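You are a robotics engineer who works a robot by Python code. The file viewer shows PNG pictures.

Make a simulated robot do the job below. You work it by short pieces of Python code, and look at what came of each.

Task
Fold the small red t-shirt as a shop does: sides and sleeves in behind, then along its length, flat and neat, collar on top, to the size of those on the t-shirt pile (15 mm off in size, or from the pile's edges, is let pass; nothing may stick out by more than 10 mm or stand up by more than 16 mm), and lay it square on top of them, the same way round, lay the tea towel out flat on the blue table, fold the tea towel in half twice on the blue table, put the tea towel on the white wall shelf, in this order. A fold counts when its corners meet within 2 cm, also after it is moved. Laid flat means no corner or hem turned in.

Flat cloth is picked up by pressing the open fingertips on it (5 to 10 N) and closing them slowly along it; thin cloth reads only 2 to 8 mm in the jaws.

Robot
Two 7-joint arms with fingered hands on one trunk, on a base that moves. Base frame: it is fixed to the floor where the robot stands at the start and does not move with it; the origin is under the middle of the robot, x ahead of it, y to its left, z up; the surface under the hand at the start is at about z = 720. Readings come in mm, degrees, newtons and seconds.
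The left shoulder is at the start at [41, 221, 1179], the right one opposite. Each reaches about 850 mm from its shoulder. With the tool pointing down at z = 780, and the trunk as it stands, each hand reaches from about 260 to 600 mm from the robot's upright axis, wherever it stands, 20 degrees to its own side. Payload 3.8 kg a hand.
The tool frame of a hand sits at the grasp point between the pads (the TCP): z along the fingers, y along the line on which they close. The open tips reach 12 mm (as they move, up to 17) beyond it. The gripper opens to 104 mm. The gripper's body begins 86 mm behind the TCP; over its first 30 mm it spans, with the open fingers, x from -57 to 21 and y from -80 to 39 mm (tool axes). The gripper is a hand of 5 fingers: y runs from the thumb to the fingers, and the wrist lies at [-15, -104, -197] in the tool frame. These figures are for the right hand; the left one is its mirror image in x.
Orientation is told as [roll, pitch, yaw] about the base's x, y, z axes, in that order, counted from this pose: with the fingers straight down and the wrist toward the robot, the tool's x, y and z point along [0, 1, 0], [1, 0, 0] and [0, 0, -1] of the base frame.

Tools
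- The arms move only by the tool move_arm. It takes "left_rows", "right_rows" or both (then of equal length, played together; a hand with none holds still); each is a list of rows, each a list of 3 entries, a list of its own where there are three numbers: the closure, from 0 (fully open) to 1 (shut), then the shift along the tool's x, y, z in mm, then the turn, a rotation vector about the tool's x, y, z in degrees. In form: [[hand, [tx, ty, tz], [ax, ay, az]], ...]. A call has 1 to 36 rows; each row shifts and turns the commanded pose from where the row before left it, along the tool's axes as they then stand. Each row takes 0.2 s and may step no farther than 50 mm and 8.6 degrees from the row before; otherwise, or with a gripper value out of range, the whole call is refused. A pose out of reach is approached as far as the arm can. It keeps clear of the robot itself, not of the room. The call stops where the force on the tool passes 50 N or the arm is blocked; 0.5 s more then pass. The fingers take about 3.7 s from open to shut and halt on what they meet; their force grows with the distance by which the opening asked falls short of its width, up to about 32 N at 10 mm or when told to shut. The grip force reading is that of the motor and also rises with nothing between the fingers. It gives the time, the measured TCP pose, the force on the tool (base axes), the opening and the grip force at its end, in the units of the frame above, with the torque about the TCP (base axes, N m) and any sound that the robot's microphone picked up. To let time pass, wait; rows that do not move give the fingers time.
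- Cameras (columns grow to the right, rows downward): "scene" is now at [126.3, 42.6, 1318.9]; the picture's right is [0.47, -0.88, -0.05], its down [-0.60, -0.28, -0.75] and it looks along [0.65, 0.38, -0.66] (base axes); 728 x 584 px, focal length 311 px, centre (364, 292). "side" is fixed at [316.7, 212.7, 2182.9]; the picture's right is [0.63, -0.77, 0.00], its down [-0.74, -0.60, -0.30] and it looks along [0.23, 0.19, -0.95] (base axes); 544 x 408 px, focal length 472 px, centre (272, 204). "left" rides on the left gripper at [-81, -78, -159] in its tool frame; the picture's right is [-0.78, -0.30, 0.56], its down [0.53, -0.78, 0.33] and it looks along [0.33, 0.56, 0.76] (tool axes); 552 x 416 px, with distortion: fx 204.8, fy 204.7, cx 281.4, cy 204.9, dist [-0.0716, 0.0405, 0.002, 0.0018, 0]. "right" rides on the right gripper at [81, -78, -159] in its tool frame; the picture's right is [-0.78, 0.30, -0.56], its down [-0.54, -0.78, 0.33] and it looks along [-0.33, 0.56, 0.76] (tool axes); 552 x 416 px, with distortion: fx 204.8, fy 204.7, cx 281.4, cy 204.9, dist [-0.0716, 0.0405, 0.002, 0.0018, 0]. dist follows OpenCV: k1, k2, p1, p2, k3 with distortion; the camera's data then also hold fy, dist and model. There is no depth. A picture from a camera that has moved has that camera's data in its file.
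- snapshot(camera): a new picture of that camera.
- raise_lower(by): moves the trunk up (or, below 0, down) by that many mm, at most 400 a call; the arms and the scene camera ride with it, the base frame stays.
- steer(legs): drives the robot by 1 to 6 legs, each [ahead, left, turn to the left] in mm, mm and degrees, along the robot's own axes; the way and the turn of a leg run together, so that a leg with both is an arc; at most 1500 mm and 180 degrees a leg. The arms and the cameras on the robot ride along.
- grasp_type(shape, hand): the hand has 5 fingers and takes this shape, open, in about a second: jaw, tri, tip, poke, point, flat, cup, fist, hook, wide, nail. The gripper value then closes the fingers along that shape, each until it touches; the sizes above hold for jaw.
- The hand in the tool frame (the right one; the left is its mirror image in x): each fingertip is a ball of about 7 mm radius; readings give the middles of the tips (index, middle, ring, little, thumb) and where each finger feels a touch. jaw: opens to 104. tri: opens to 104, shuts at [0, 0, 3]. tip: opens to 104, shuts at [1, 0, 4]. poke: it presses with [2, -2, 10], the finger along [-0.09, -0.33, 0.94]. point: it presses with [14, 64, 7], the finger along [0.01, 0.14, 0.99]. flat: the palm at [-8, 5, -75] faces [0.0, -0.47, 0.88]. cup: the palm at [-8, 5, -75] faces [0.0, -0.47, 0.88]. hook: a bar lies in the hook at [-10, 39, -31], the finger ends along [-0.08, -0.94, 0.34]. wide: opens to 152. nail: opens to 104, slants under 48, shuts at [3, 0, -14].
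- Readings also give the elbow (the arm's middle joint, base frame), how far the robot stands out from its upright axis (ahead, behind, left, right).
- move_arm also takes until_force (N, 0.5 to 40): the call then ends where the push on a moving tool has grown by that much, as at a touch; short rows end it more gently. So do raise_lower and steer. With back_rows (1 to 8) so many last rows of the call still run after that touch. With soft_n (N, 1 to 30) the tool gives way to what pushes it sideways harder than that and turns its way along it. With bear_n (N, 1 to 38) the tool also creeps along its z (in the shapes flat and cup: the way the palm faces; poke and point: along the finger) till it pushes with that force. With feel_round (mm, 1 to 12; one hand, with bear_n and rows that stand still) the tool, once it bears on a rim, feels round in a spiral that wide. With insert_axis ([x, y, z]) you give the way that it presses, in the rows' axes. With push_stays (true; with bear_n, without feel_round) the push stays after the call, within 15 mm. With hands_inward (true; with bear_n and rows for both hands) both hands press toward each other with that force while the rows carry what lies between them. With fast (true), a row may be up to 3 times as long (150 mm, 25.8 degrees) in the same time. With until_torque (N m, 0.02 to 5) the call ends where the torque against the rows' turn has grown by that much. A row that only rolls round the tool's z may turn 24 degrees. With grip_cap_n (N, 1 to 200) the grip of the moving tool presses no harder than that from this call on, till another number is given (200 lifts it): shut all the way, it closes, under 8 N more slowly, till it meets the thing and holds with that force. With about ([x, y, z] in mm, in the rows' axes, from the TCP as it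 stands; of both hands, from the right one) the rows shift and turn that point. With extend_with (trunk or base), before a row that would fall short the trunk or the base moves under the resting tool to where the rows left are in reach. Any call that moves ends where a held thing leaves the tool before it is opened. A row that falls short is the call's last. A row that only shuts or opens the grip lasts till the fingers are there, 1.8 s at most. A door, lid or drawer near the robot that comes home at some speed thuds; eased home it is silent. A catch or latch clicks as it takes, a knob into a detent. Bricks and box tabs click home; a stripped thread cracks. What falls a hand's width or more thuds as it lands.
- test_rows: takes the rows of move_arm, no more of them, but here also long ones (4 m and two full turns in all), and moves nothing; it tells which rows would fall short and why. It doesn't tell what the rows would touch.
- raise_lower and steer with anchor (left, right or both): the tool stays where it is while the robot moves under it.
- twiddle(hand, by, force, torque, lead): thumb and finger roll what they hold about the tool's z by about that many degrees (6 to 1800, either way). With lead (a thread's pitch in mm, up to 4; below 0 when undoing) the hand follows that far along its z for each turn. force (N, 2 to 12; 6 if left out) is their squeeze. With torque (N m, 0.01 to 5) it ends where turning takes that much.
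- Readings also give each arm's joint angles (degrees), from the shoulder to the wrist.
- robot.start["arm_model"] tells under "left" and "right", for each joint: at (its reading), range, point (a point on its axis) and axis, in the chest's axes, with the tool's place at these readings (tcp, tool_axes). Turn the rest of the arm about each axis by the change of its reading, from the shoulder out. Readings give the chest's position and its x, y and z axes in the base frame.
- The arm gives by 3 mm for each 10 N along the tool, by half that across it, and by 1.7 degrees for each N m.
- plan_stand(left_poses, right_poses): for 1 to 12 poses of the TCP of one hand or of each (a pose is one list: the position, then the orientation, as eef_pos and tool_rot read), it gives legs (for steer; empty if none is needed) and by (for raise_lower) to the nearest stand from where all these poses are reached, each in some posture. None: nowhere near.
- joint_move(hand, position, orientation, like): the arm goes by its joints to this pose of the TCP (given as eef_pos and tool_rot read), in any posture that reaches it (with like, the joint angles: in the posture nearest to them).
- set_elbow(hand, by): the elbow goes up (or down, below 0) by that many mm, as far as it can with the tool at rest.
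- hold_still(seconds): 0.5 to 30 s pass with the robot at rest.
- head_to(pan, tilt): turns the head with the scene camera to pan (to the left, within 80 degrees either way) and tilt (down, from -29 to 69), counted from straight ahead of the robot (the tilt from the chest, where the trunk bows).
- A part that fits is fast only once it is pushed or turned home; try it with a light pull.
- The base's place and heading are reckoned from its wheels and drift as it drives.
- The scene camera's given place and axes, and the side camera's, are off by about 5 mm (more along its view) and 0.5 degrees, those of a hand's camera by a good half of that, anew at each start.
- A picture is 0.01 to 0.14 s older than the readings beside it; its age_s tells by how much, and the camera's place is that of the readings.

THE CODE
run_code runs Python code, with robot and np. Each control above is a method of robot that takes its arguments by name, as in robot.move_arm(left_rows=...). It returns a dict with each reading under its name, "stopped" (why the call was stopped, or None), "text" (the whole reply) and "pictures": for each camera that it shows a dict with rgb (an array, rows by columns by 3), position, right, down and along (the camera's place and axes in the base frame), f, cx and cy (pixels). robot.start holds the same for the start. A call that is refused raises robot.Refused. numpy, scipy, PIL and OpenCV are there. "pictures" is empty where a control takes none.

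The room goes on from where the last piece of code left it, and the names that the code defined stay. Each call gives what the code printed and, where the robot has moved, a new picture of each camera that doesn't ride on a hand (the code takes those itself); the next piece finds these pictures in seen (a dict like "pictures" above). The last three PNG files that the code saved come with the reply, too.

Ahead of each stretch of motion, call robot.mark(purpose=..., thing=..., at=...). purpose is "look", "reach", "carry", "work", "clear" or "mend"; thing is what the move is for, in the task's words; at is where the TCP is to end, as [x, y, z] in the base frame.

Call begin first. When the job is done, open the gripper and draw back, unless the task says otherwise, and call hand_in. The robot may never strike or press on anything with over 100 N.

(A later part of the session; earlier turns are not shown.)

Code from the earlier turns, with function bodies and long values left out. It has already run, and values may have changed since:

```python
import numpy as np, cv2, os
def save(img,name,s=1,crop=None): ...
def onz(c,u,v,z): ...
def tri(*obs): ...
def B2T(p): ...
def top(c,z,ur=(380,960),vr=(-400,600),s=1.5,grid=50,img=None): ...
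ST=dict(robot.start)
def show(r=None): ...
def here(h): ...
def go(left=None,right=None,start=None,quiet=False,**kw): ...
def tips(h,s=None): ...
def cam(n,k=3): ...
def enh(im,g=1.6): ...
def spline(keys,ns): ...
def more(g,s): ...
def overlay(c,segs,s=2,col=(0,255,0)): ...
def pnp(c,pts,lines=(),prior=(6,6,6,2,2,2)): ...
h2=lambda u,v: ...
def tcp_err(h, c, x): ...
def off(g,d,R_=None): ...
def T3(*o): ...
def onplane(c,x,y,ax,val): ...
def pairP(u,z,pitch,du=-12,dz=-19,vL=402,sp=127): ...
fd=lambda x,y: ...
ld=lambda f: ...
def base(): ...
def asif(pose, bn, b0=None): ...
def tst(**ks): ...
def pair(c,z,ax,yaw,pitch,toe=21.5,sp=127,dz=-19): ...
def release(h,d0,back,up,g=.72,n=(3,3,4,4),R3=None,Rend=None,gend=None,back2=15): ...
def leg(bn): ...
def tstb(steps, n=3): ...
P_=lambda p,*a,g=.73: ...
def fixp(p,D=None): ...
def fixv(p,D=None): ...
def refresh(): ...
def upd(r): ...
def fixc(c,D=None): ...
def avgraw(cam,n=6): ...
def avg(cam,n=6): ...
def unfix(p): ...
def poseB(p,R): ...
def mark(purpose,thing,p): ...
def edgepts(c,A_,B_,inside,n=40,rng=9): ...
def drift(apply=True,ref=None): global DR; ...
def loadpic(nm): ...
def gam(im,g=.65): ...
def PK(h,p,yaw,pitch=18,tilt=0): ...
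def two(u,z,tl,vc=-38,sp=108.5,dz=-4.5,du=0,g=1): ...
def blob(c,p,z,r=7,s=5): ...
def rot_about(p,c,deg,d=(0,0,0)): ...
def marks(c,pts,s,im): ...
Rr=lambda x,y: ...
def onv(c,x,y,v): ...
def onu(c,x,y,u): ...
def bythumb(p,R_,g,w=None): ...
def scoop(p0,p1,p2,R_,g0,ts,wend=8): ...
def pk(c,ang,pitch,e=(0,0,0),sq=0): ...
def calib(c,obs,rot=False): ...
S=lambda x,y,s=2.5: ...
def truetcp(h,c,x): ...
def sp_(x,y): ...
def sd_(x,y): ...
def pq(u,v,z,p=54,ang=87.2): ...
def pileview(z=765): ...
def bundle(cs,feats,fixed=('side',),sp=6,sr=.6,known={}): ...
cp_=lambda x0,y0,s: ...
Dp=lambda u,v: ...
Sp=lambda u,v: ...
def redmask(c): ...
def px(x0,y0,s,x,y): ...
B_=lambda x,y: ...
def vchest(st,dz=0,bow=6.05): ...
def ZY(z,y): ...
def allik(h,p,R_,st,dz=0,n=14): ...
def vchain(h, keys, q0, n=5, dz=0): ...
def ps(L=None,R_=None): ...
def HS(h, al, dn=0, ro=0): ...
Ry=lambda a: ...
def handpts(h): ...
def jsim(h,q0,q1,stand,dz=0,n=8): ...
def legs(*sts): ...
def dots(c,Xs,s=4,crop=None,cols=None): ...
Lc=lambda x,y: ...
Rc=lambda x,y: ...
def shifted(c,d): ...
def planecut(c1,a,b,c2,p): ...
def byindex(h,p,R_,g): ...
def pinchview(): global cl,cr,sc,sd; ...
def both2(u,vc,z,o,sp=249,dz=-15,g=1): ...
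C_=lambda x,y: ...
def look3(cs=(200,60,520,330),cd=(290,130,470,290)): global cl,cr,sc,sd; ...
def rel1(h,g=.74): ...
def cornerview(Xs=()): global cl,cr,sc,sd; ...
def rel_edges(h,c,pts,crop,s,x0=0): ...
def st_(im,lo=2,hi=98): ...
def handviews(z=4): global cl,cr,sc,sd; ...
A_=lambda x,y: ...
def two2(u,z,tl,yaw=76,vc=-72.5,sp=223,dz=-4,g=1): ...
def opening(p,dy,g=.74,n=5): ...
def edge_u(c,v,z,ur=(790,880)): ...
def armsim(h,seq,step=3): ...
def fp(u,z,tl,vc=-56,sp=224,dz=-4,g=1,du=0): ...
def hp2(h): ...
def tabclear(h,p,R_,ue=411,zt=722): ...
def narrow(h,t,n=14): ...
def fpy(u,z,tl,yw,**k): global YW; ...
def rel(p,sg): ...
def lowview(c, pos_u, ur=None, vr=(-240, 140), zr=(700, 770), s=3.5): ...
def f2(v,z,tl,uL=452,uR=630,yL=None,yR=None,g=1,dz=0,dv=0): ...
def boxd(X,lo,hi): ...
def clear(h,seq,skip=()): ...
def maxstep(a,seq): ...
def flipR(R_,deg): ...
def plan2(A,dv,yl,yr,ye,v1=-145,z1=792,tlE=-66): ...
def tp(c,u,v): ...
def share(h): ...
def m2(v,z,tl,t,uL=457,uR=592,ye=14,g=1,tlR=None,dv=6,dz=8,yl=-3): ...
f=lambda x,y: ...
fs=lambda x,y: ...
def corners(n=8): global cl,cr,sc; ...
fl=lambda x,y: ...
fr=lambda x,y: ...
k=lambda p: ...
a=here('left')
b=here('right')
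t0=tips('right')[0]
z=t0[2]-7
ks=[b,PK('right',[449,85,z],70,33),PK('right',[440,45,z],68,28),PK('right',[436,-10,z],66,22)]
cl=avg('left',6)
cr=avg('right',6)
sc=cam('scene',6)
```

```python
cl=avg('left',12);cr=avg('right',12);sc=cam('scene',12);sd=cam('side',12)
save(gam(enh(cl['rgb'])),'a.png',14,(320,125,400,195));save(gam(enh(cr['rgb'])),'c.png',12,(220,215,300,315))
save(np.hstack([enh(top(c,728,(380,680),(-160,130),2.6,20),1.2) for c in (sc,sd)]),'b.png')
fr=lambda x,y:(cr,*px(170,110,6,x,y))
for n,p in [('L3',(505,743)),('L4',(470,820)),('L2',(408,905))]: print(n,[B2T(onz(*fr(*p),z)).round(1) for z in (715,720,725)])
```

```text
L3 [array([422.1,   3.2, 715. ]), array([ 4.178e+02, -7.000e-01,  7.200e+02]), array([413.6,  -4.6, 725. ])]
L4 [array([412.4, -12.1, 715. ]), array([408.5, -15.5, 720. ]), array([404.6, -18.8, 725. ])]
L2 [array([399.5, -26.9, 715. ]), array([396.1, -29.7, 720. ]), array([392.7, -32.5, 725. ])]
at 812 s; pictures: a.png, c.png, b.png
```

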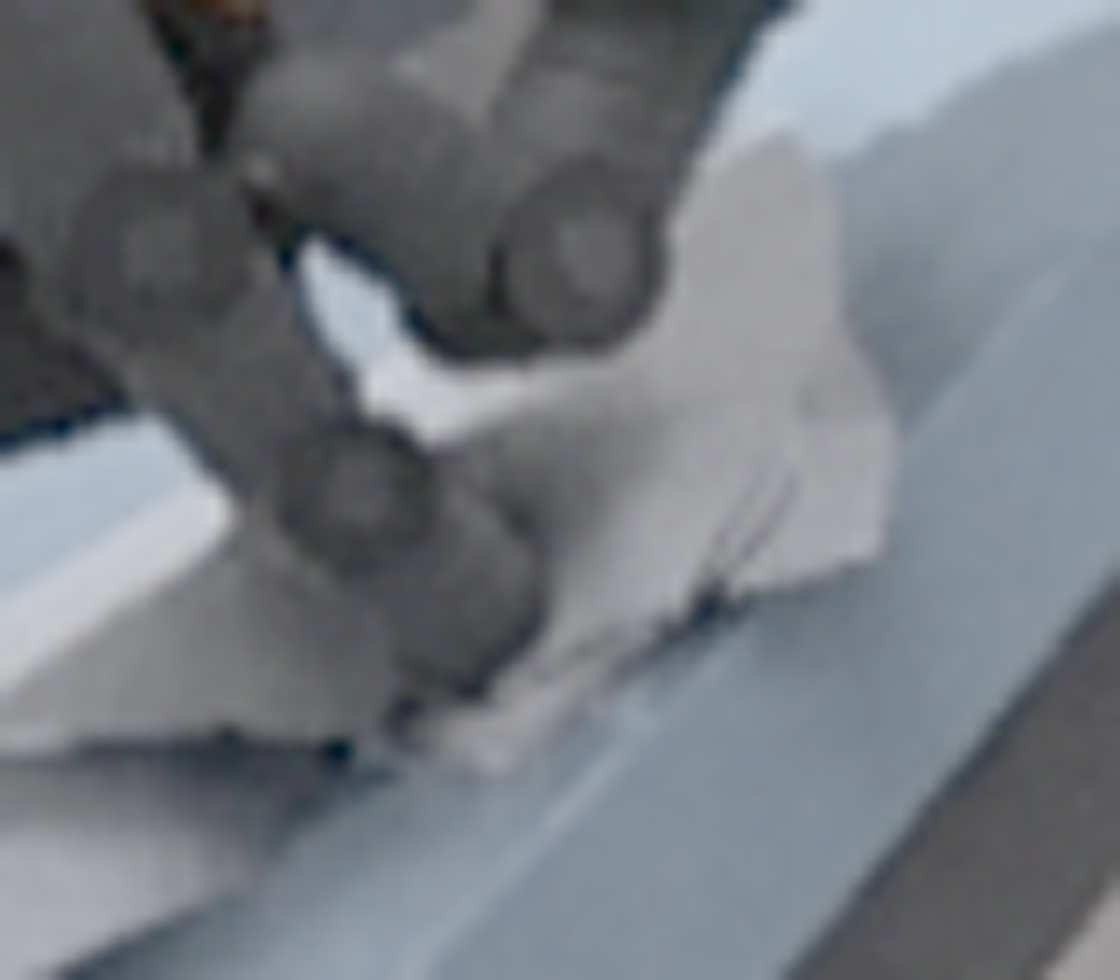

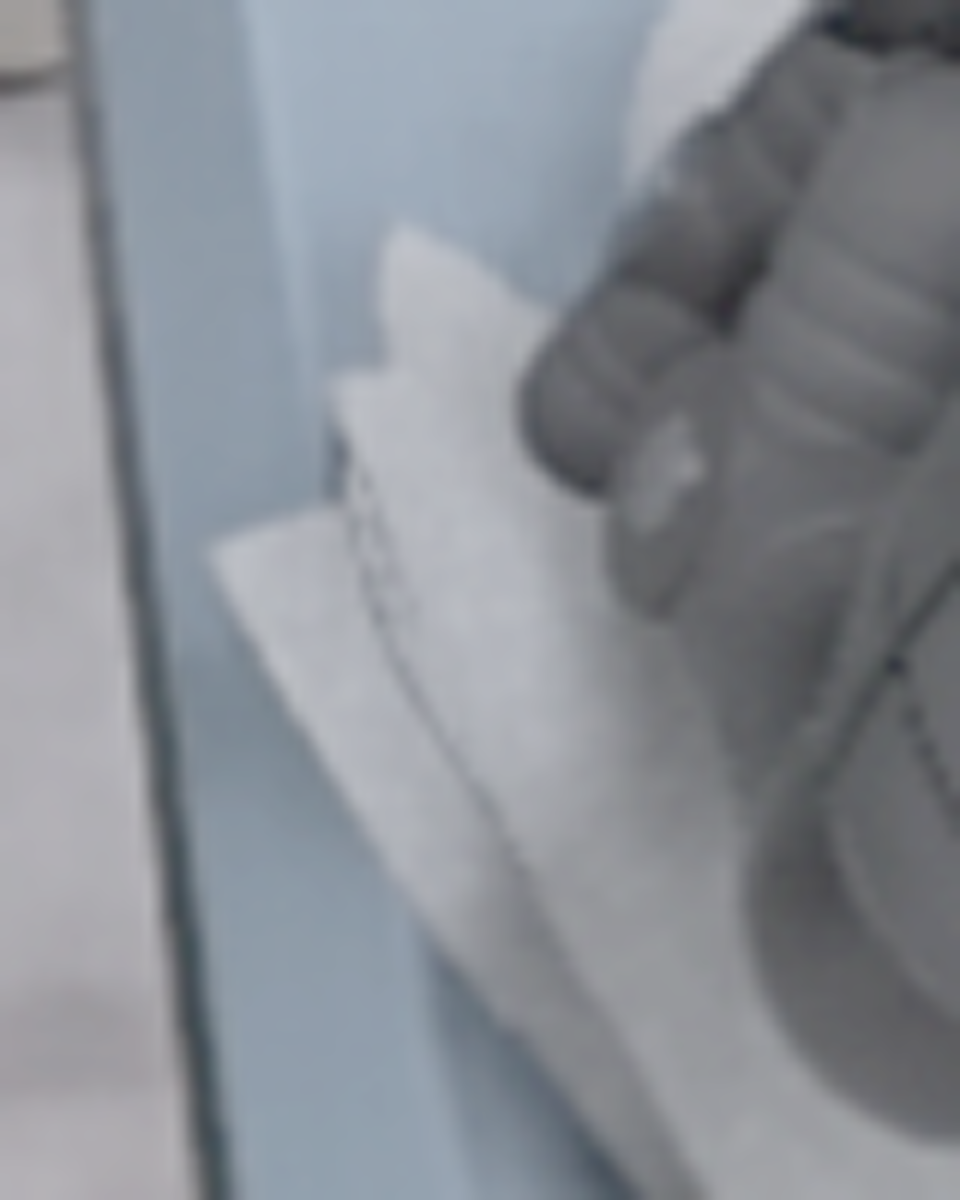

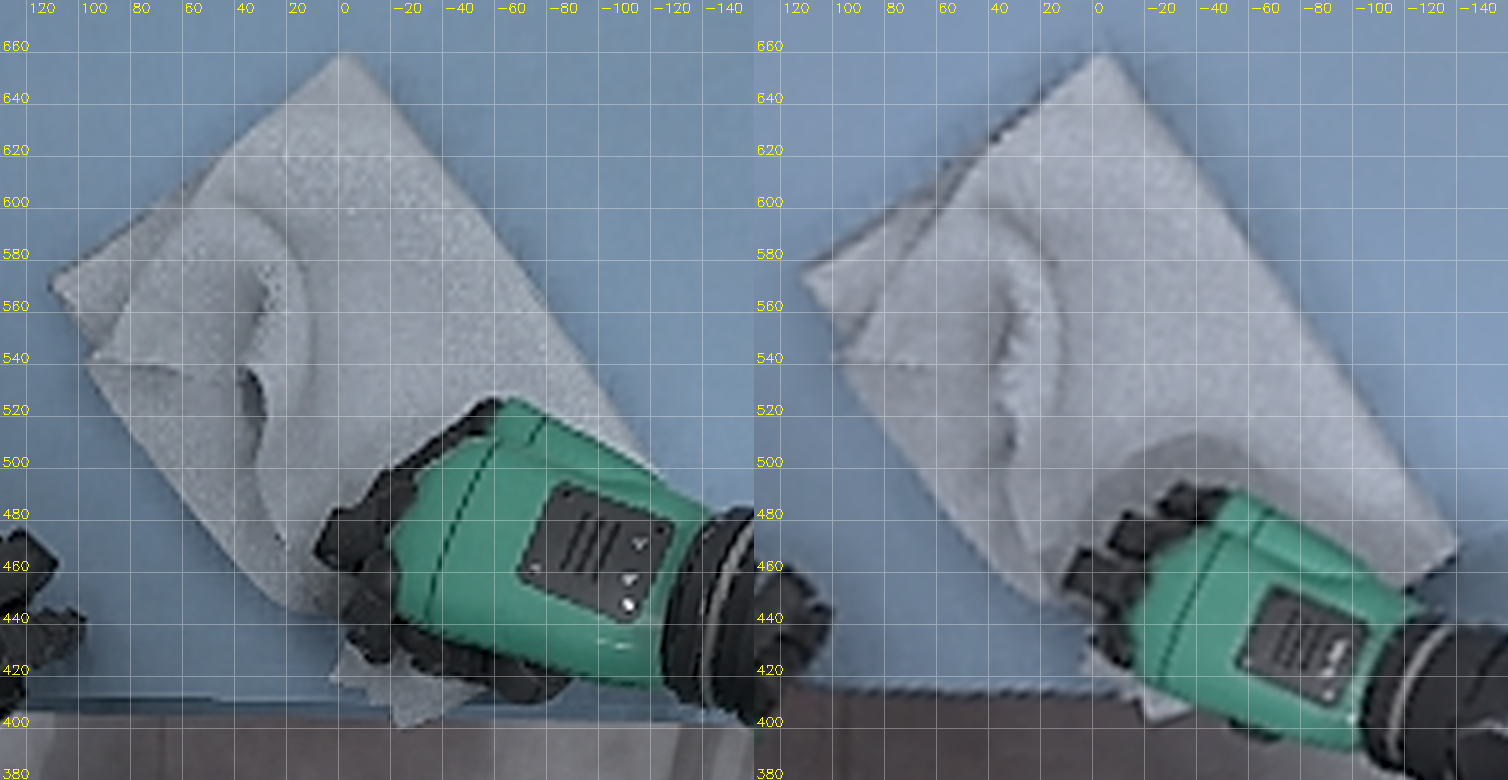

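```python
mark('mend','tea towel: corners of the second fold',[445,-25,760])
a=here('left');b=here('right')
go(spline([a,off(a,[0,0,12]),PK('left',[455,95,765],-55,30)],[2,4]),spline([b,off(b,[0,0,14]),off(b,[14,-14,36])],[2,4]))
cl=avg('left',10);cr=avg('right',10);sc=cam('scene',10);sd=cam('side',10)
save(gam(enh(cl['rgb'])),'a.png',6,(250,110,430,280));save(gam(enh(cr['rgb'])),'c.png',7,(180,170,320,320))
save(np.hstack([enh(top(c,728,(380,680),(-160,130),2.6,20),1.2) for c in (sc,sd)]),'b.png')
```

```text
t 813.7 stopped None
  left T [456.7  97.6 771.7] rpyT [ -0.3 -29.8 -54.7] F [ 0.8 -0.7  0. ] w 0.0 gf 0.1 q [ 11.  61. -58. 122. -10.  -6.  45.] elb [ 193.  513. 1020.]
  right T [453.  -25.  762.6] rpyT [ -0.2 -22.   66. ] F [-0.   0.2  0.4] w 0.0 gf 0.2 q [  55.   68. -100.  121.  -12.   -1.   59.] elb [ 271. -430. 1089.]
at 814 s; pictures: scene, side, a.png, c.png, b.png
```

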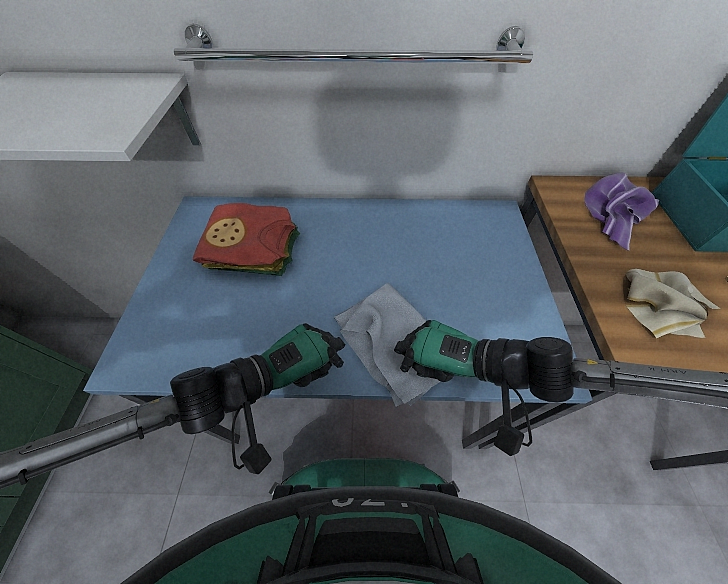

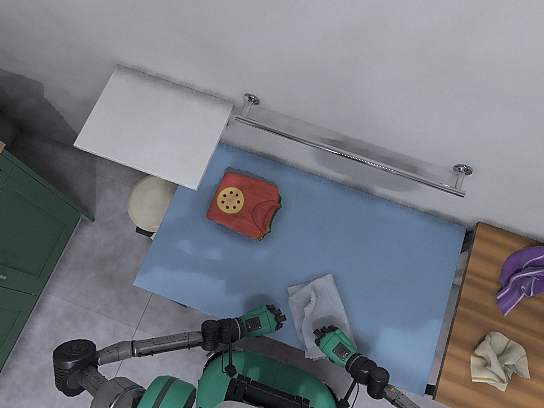

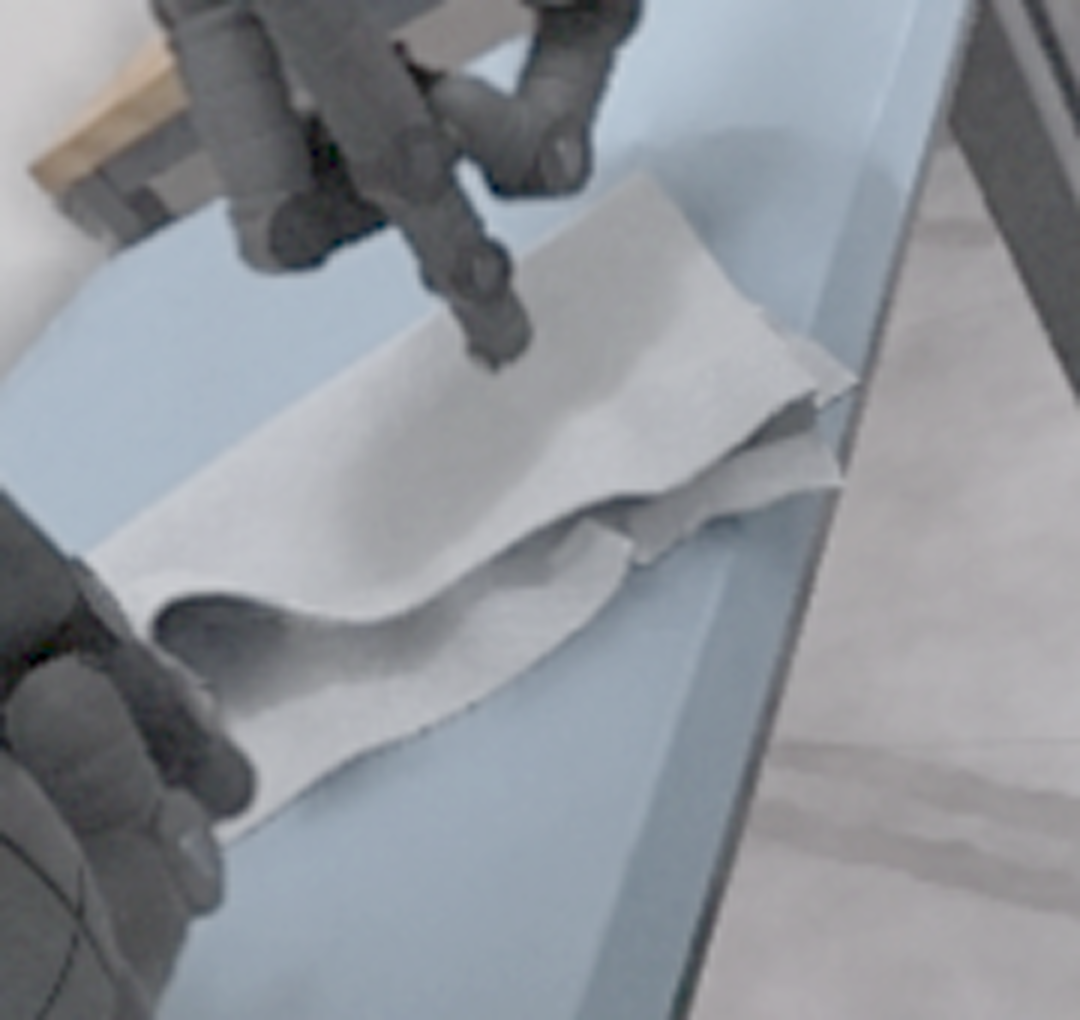

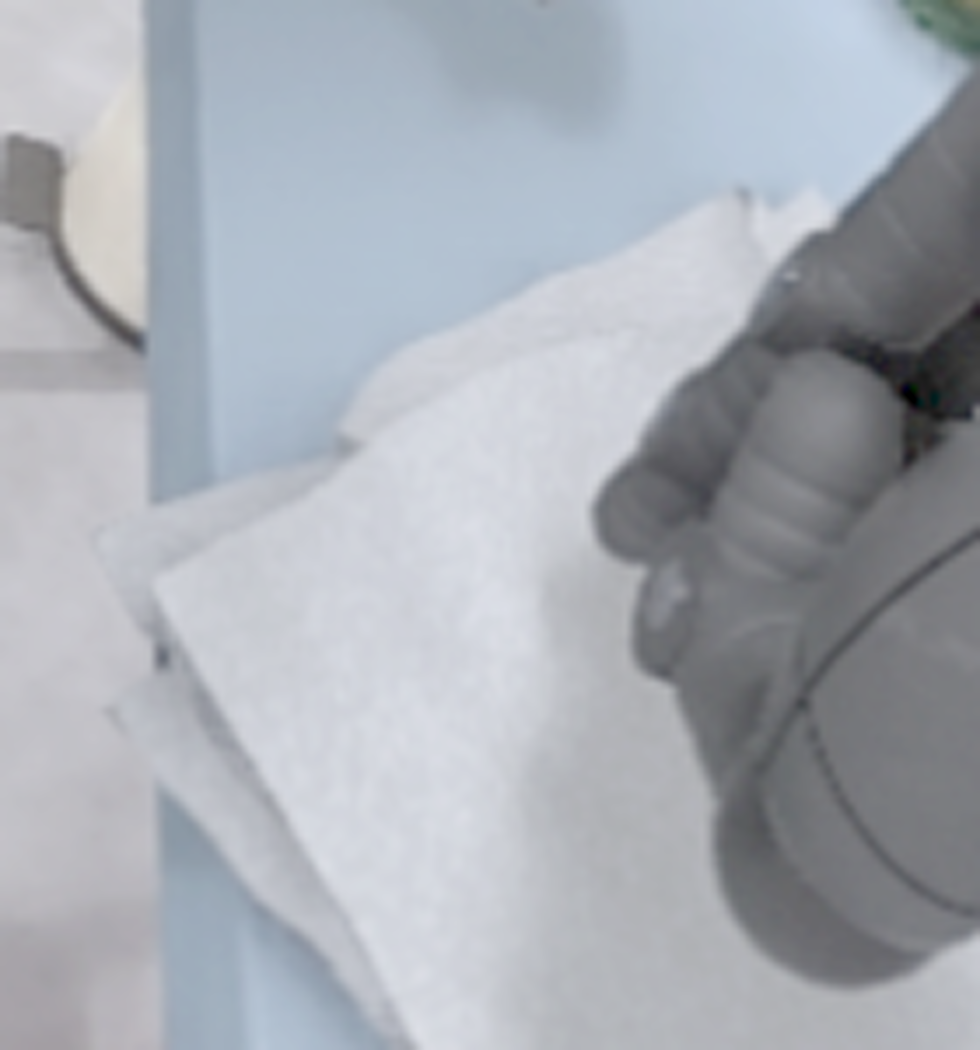

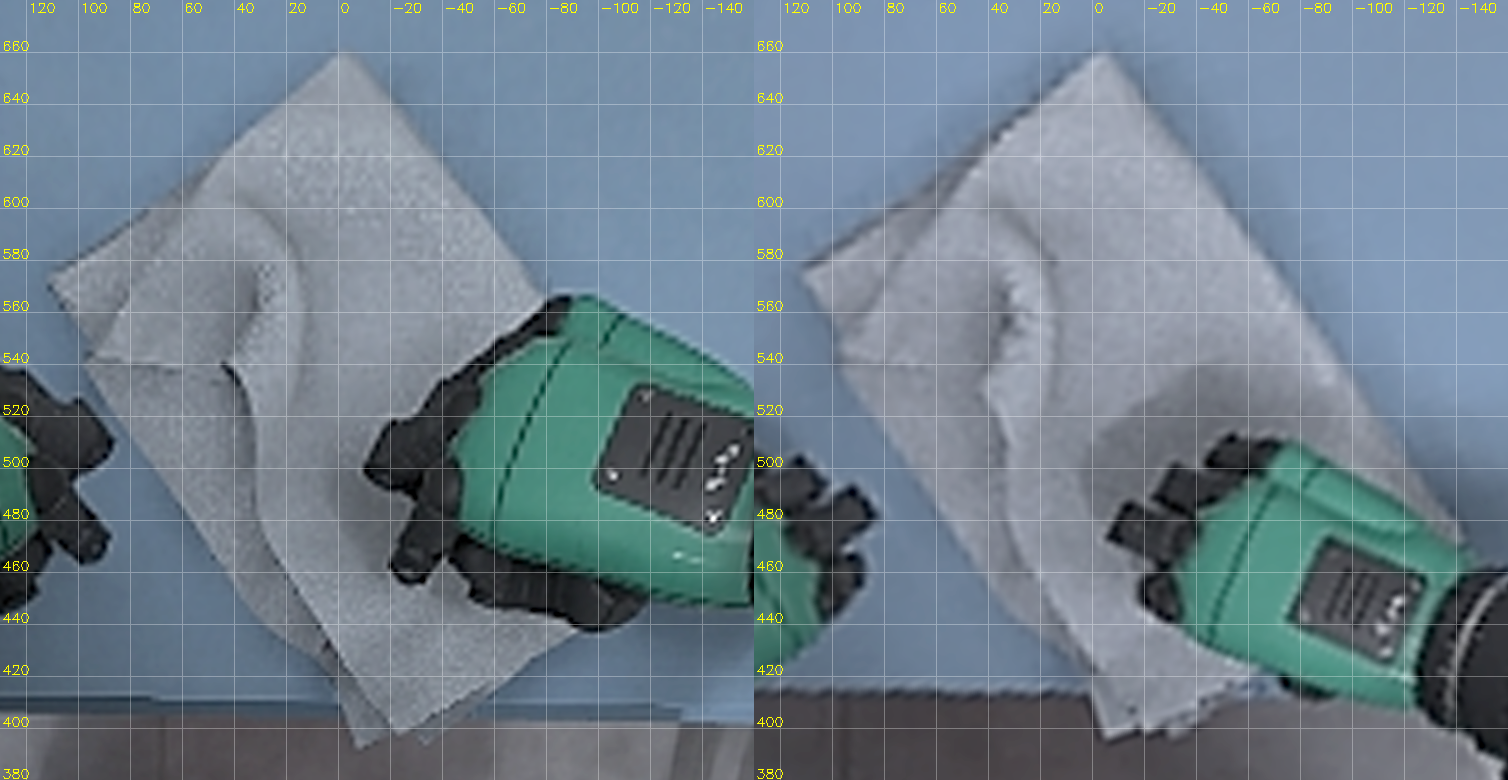

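```python
import linecache
sc=cam('scene',8);sd=cam('side',8);cl=avg('left',6);cr=avg('right',6)
save(enh(top(sc,728,(360,700),(-180,180),3,20),1.2),'a.png')
save(np.hstack([gam(enh(cl['rgb'])),gam(enh(cr['rgb']))]),'b.png',1.7)
save(enh(sc['rgb']),'c.png',4,(220,130,500,380))
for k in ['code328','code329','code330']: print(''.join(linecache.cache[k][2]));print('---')
```

```text
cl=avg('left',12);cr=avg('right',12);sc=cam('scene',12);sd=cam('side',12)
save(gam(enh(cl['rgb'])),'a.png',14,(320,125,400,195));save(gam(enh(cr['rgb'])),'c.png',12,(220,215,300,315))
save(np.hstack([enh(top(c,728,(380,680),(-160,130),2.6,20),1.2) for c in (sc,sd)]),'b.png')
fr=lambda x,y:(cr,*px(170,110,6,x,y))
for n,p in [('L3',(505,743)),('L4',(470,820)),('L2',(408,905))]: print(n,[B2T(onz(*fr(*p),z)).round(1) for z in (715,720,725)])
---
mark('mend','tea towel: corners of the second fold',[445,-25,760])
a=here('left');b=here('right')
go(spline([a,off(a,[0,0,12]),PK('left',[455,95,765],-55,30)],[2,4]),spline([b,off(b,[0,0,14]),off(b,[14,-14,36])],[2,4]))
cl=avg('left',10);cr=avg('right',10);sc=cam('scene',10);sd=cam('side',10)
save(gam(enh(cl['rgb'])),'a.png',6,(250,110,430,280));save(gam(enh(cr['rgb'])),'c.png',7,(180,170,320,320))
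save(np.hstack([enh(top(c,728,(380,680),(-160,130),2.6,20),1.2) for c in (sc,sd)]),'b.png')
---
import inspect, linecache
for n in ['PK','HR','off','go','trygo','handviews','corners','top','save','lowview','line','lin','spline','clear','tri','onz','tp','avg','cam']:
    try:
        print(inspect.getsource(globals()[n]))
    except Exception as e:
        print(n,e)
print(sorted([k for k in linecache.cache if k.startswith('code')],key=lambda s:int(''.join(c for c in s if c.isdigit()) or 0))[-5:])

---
at 814 s; pictures: a.png, b.png, c.png
```

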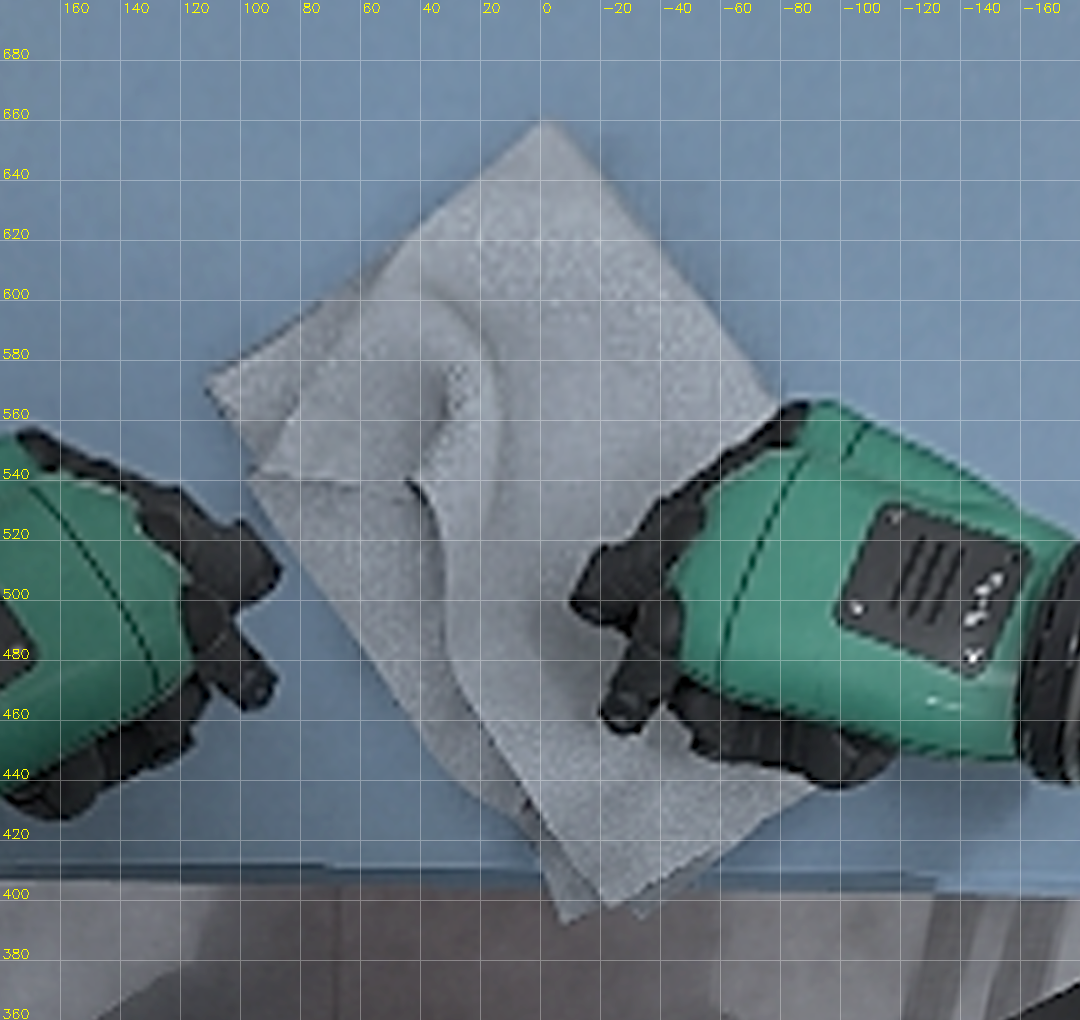

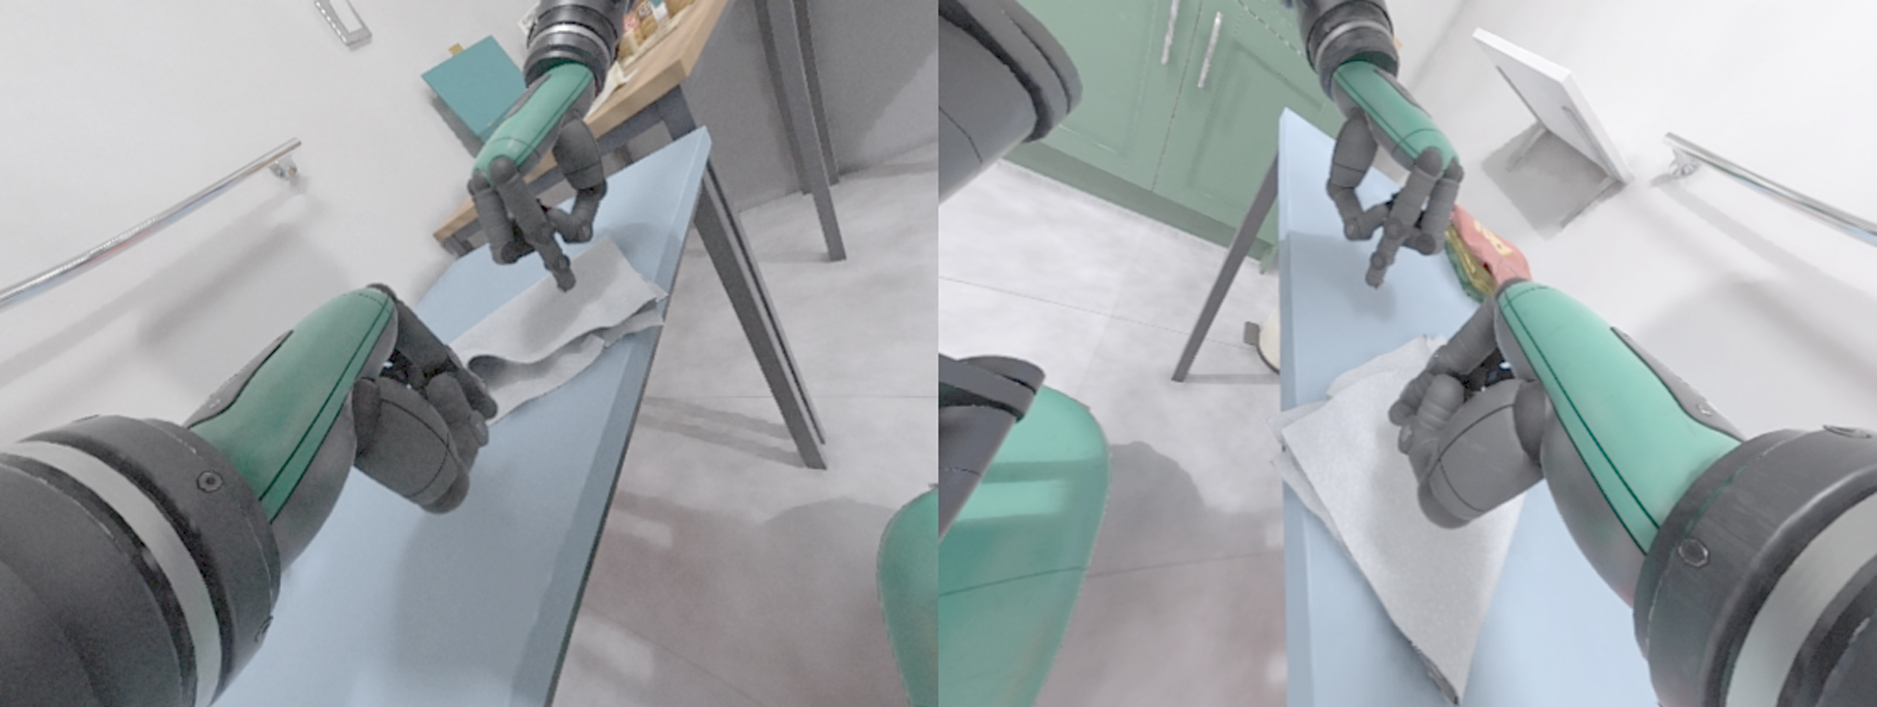

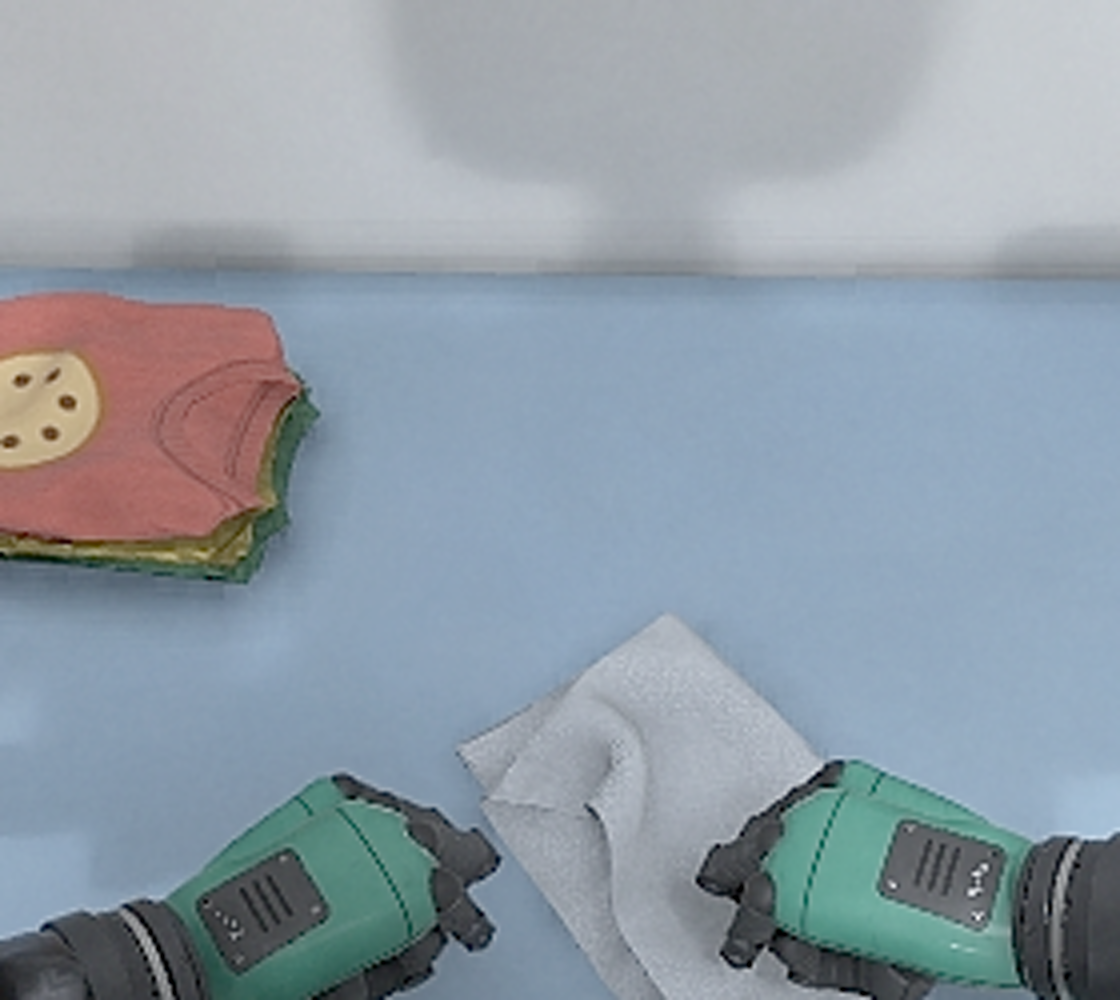

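```python
cl=avg('left',14);cr=avg('right',14);sc=cam('scene',14);sd=cam('side',14)
save(gam(enh(cl['rgb'])),'a.png',9,(255,125,405,265));save(gam(enh(cr['rgb'])),'c.png',8,(185,180,320,320))
save(np.hstack([enh(top(c,728,(380,680),(-160,130),3,0),1.5) for c in (sc,sd)]),'b.png')
show()
```

```text
t 813.7 stopped None
  left T [456.7  97.6 771.7] rpyT [ -0.3 -29.8 -54.7] F [ 0.8 -0.7  0. ] w 0.0 gf 0.1 q [ 11.  61. -58. 122. -10.  -6.  45.] elb [ 193.  513. 1020.]
  right T [453.  -25.  762.6] rpyT [ -0.2 -22.   66. ] F [-0.   0.2  0.4] w 0.0 gf 0.2 q [  55.   68. -100.  121.  -12.   -1.   59.] elb [ 271. -430. 1089.]
at 814 s; pictures: a.png, c.png, b.png
```

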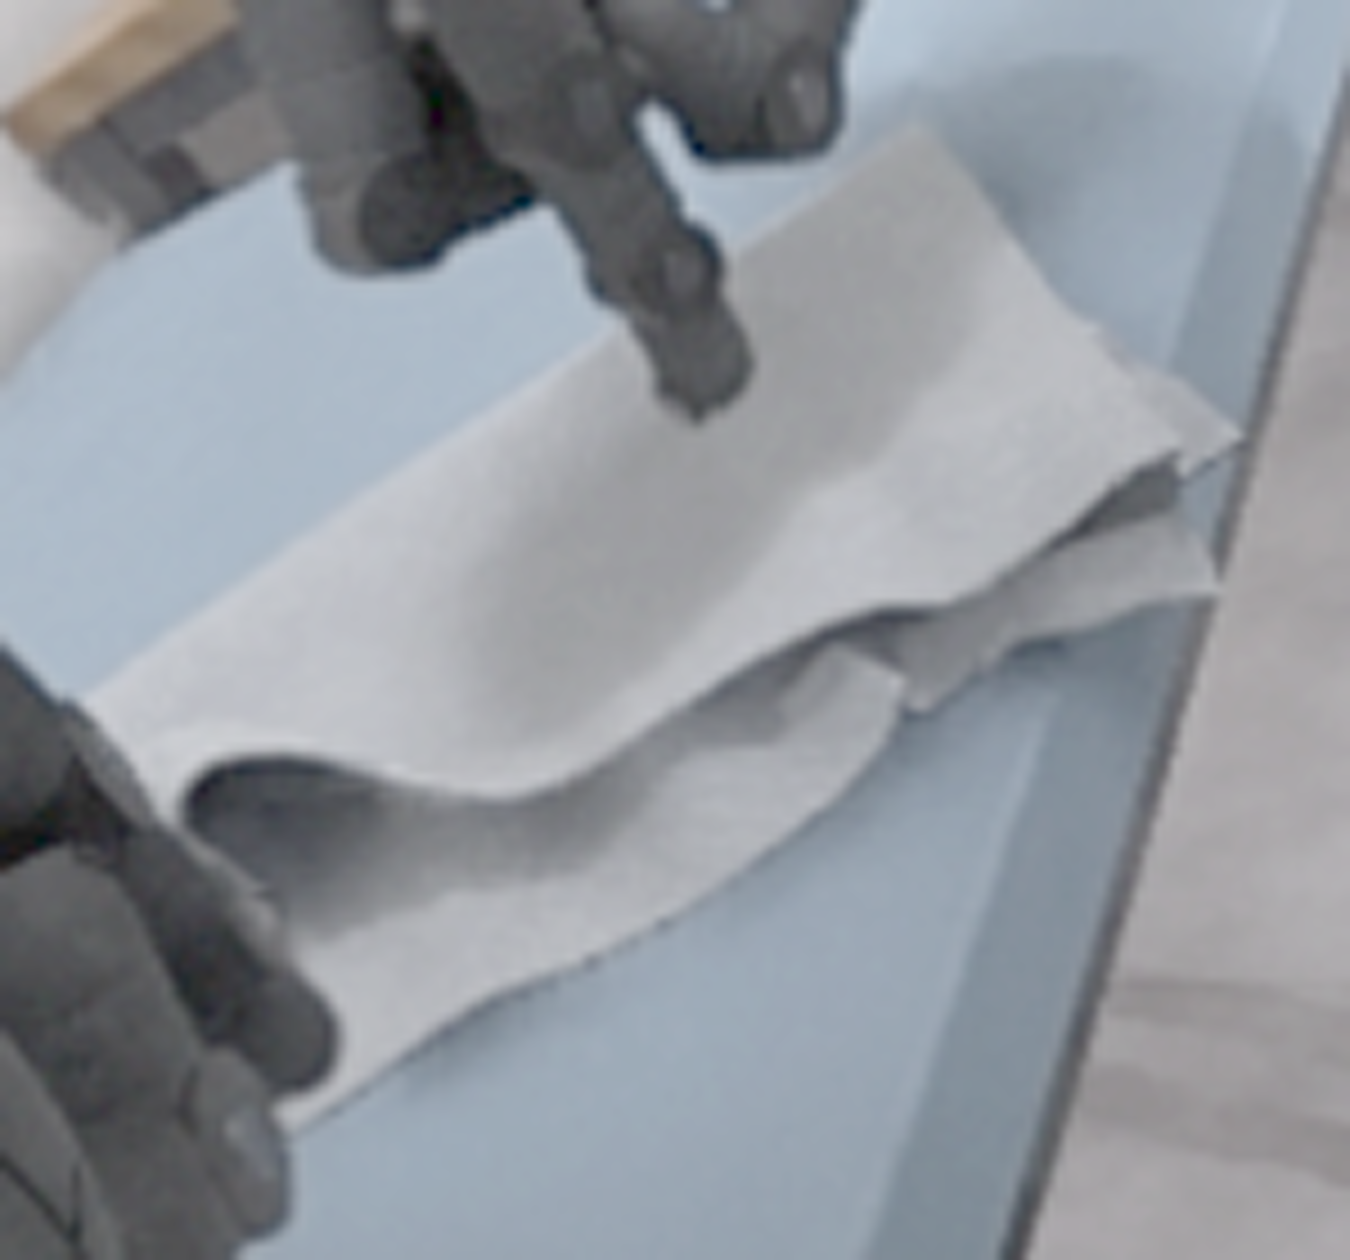

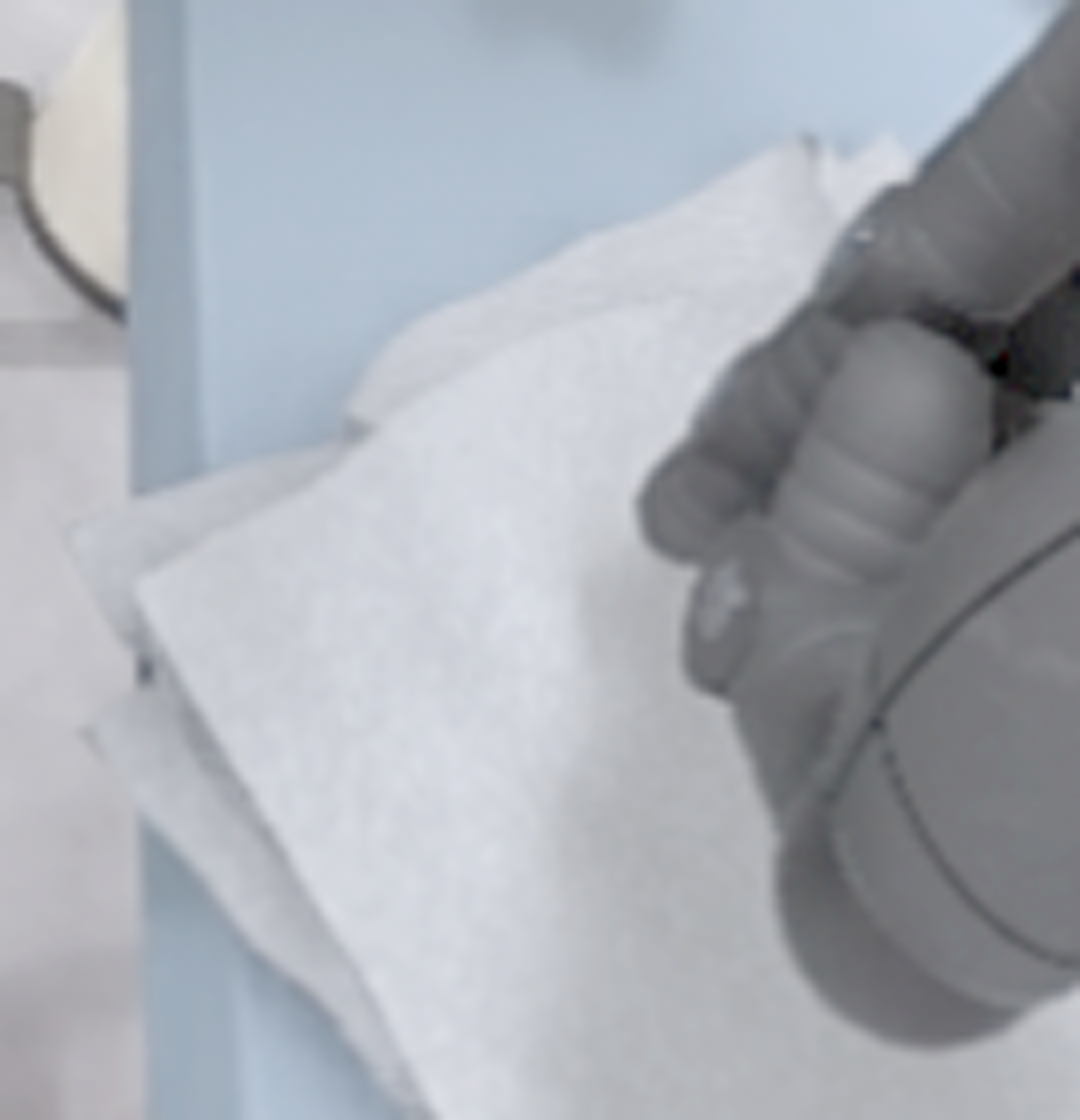

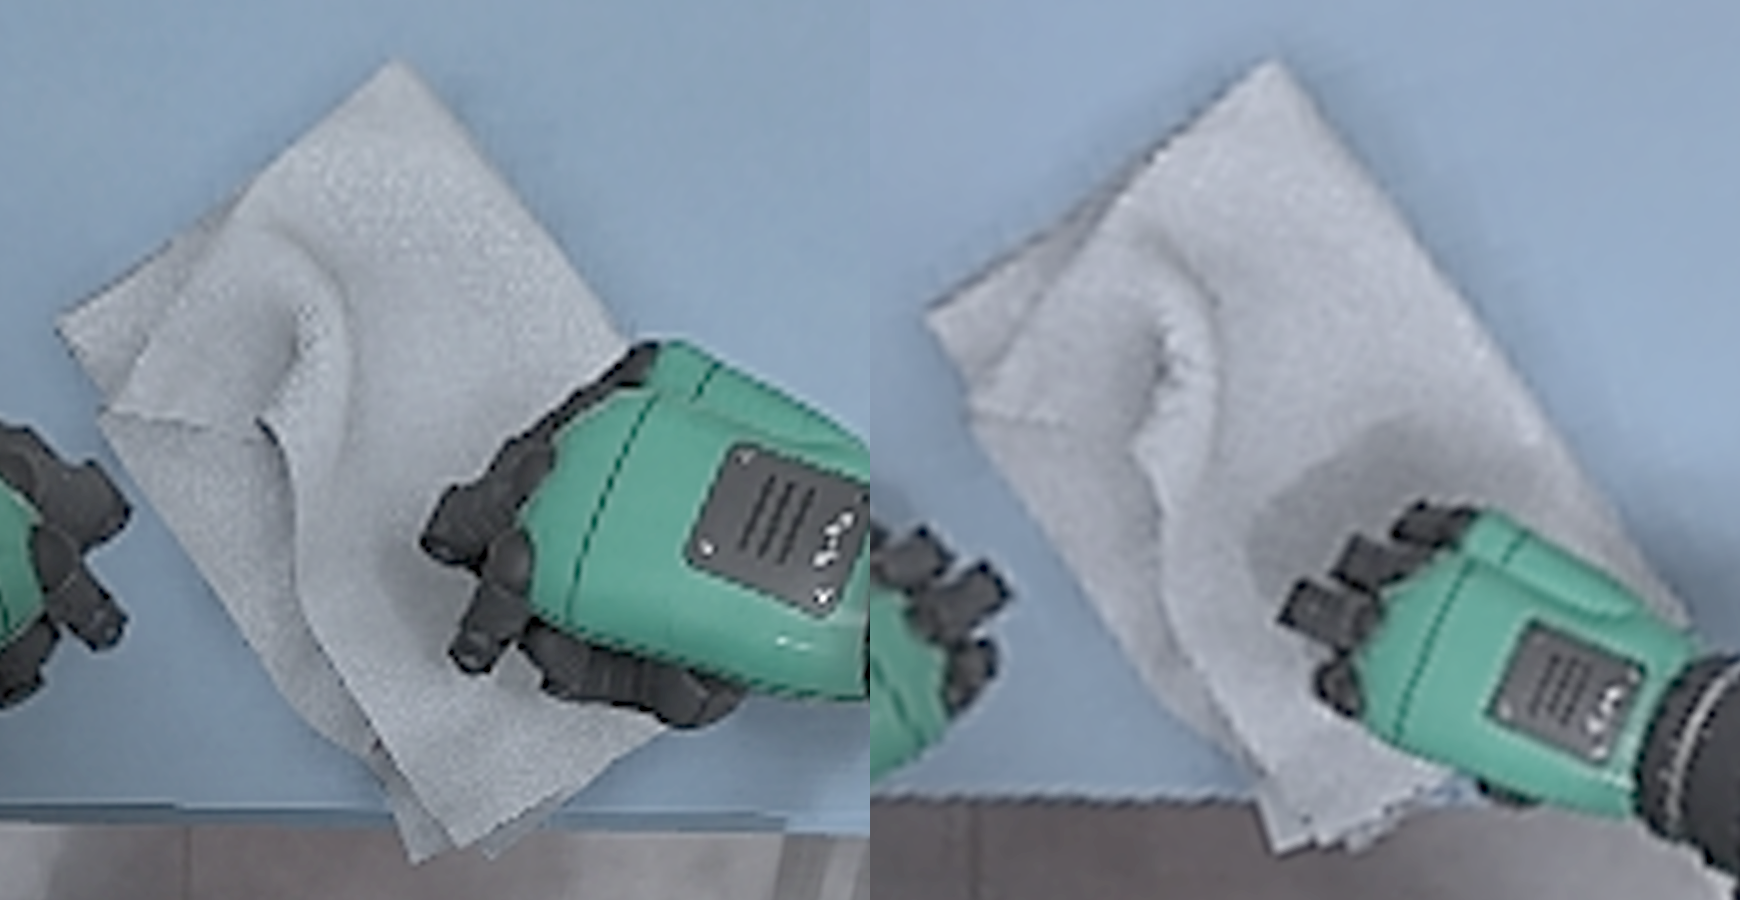

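```python
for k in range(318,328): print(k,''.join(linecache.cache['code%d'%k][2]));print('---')
fl=lambda x,y:(cl,*px(255,125,9,x,y));fr=lambda x,y:(cr,*px(185,180,8,x,y))
for n,a,b in [('L3',(1220,590),(70,532)),('L4',(1178,440),(137,583)),('L2',(1243,435),(80,730)),('kink',(905,690),(345,418))]:
    X,e=tri(fl(*a),fr(*b));print(n,B2T(X).round(1),e)
```

```text
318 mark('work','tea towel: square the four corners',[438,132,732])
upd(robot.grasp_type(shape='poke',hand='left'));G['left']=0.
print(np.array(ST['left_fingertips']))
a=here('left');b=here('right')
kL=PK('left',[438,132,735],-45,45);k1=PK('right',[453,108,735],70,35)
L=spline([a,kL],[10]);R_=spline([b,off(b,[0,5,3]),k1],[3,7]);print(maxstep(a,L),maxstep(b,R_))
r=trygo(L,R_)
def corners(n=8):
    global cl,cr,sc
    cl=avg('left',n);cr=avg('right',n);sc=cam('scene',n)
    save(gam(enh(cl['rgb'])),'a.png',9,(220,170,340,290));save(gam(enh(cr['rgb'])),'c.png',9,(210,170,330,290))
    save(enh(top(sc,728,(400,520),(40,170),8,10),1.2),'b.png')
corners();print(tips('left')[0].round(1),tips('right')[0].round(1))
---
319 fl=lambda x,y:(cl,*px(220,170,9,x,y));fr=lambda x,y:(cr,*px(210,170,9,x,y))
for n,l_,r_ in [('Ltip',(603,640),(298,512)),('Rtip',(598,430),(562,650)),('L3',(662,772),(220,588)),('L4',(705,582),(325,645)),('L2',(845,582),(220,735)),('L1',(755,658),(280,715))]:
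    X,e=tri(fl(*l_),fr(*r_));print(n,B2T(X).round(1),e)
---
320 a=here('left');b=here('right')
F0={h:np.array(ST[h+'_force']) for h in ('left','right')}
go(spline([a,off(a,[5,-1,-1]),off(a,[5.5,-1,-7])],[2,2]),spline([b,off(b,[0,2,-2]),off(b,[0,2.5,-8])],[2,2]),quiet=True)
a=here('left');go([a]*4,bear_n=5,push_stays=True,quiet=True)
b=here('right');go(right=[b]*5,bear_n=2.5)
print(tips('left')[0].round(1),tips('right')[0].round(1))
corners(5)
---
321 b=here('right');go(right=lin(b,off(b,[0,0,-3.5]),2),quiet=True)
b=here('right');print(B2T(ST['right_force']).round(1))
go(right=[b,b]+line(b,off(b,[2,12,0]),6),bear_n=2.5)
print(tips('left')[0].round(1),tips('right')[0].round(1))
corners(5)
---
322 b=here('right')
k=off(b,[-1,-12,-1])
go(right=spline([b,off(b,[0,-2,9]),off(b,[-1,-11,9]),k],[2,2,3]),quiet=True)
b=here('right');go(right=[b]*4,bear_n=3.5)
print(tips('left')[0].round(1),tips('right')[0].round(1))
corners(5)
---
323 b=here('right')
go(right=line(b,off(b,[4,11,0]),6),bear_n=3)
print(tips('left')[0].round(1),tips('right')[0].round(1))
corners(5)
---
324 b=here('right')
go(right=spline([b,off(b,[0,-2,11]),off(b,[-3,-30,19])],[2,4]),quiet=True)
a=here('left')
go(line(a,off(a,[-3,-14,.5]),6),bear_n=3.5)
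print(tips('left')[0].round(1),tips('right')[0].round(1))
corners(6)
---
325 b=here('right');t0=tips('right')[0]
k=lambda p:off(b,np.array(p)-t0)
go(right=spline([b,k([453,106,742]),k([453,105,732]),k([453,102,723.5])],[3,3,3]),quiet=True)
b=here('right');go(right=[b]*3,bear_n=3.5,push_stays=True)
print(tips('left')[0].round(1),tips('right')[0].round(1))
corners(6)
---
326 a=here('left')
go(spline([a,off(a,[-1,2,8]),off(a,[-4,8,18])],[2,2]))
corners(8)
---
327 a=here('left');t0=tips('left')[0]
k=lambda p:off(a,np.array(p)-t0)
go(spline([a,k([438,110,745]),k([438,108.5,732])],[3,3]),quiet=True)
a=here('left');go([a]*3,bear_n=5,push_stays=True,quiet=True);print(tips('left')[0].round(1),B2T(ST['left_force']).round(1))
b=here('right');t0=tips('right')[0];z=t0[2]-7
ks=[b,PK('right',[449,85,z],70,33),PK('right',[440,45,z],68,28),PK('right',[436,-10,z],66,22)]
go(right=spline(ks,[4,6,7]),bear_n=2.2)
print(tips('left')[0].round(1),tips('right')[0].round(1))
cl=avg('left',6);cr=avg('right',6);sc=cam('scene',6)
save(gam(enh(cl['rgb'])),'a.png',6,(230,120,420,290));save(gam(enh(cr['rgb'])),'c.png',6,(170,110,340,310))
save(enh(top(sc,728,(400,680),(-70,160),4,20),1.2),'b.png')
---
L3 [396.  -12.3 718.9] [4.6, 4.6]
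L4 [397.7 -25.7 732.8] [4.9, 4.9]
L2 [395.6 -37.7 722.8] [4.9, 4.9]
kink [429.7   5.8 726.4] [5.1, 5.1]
at 814 s; pictures: none, as the robot has not moved
```

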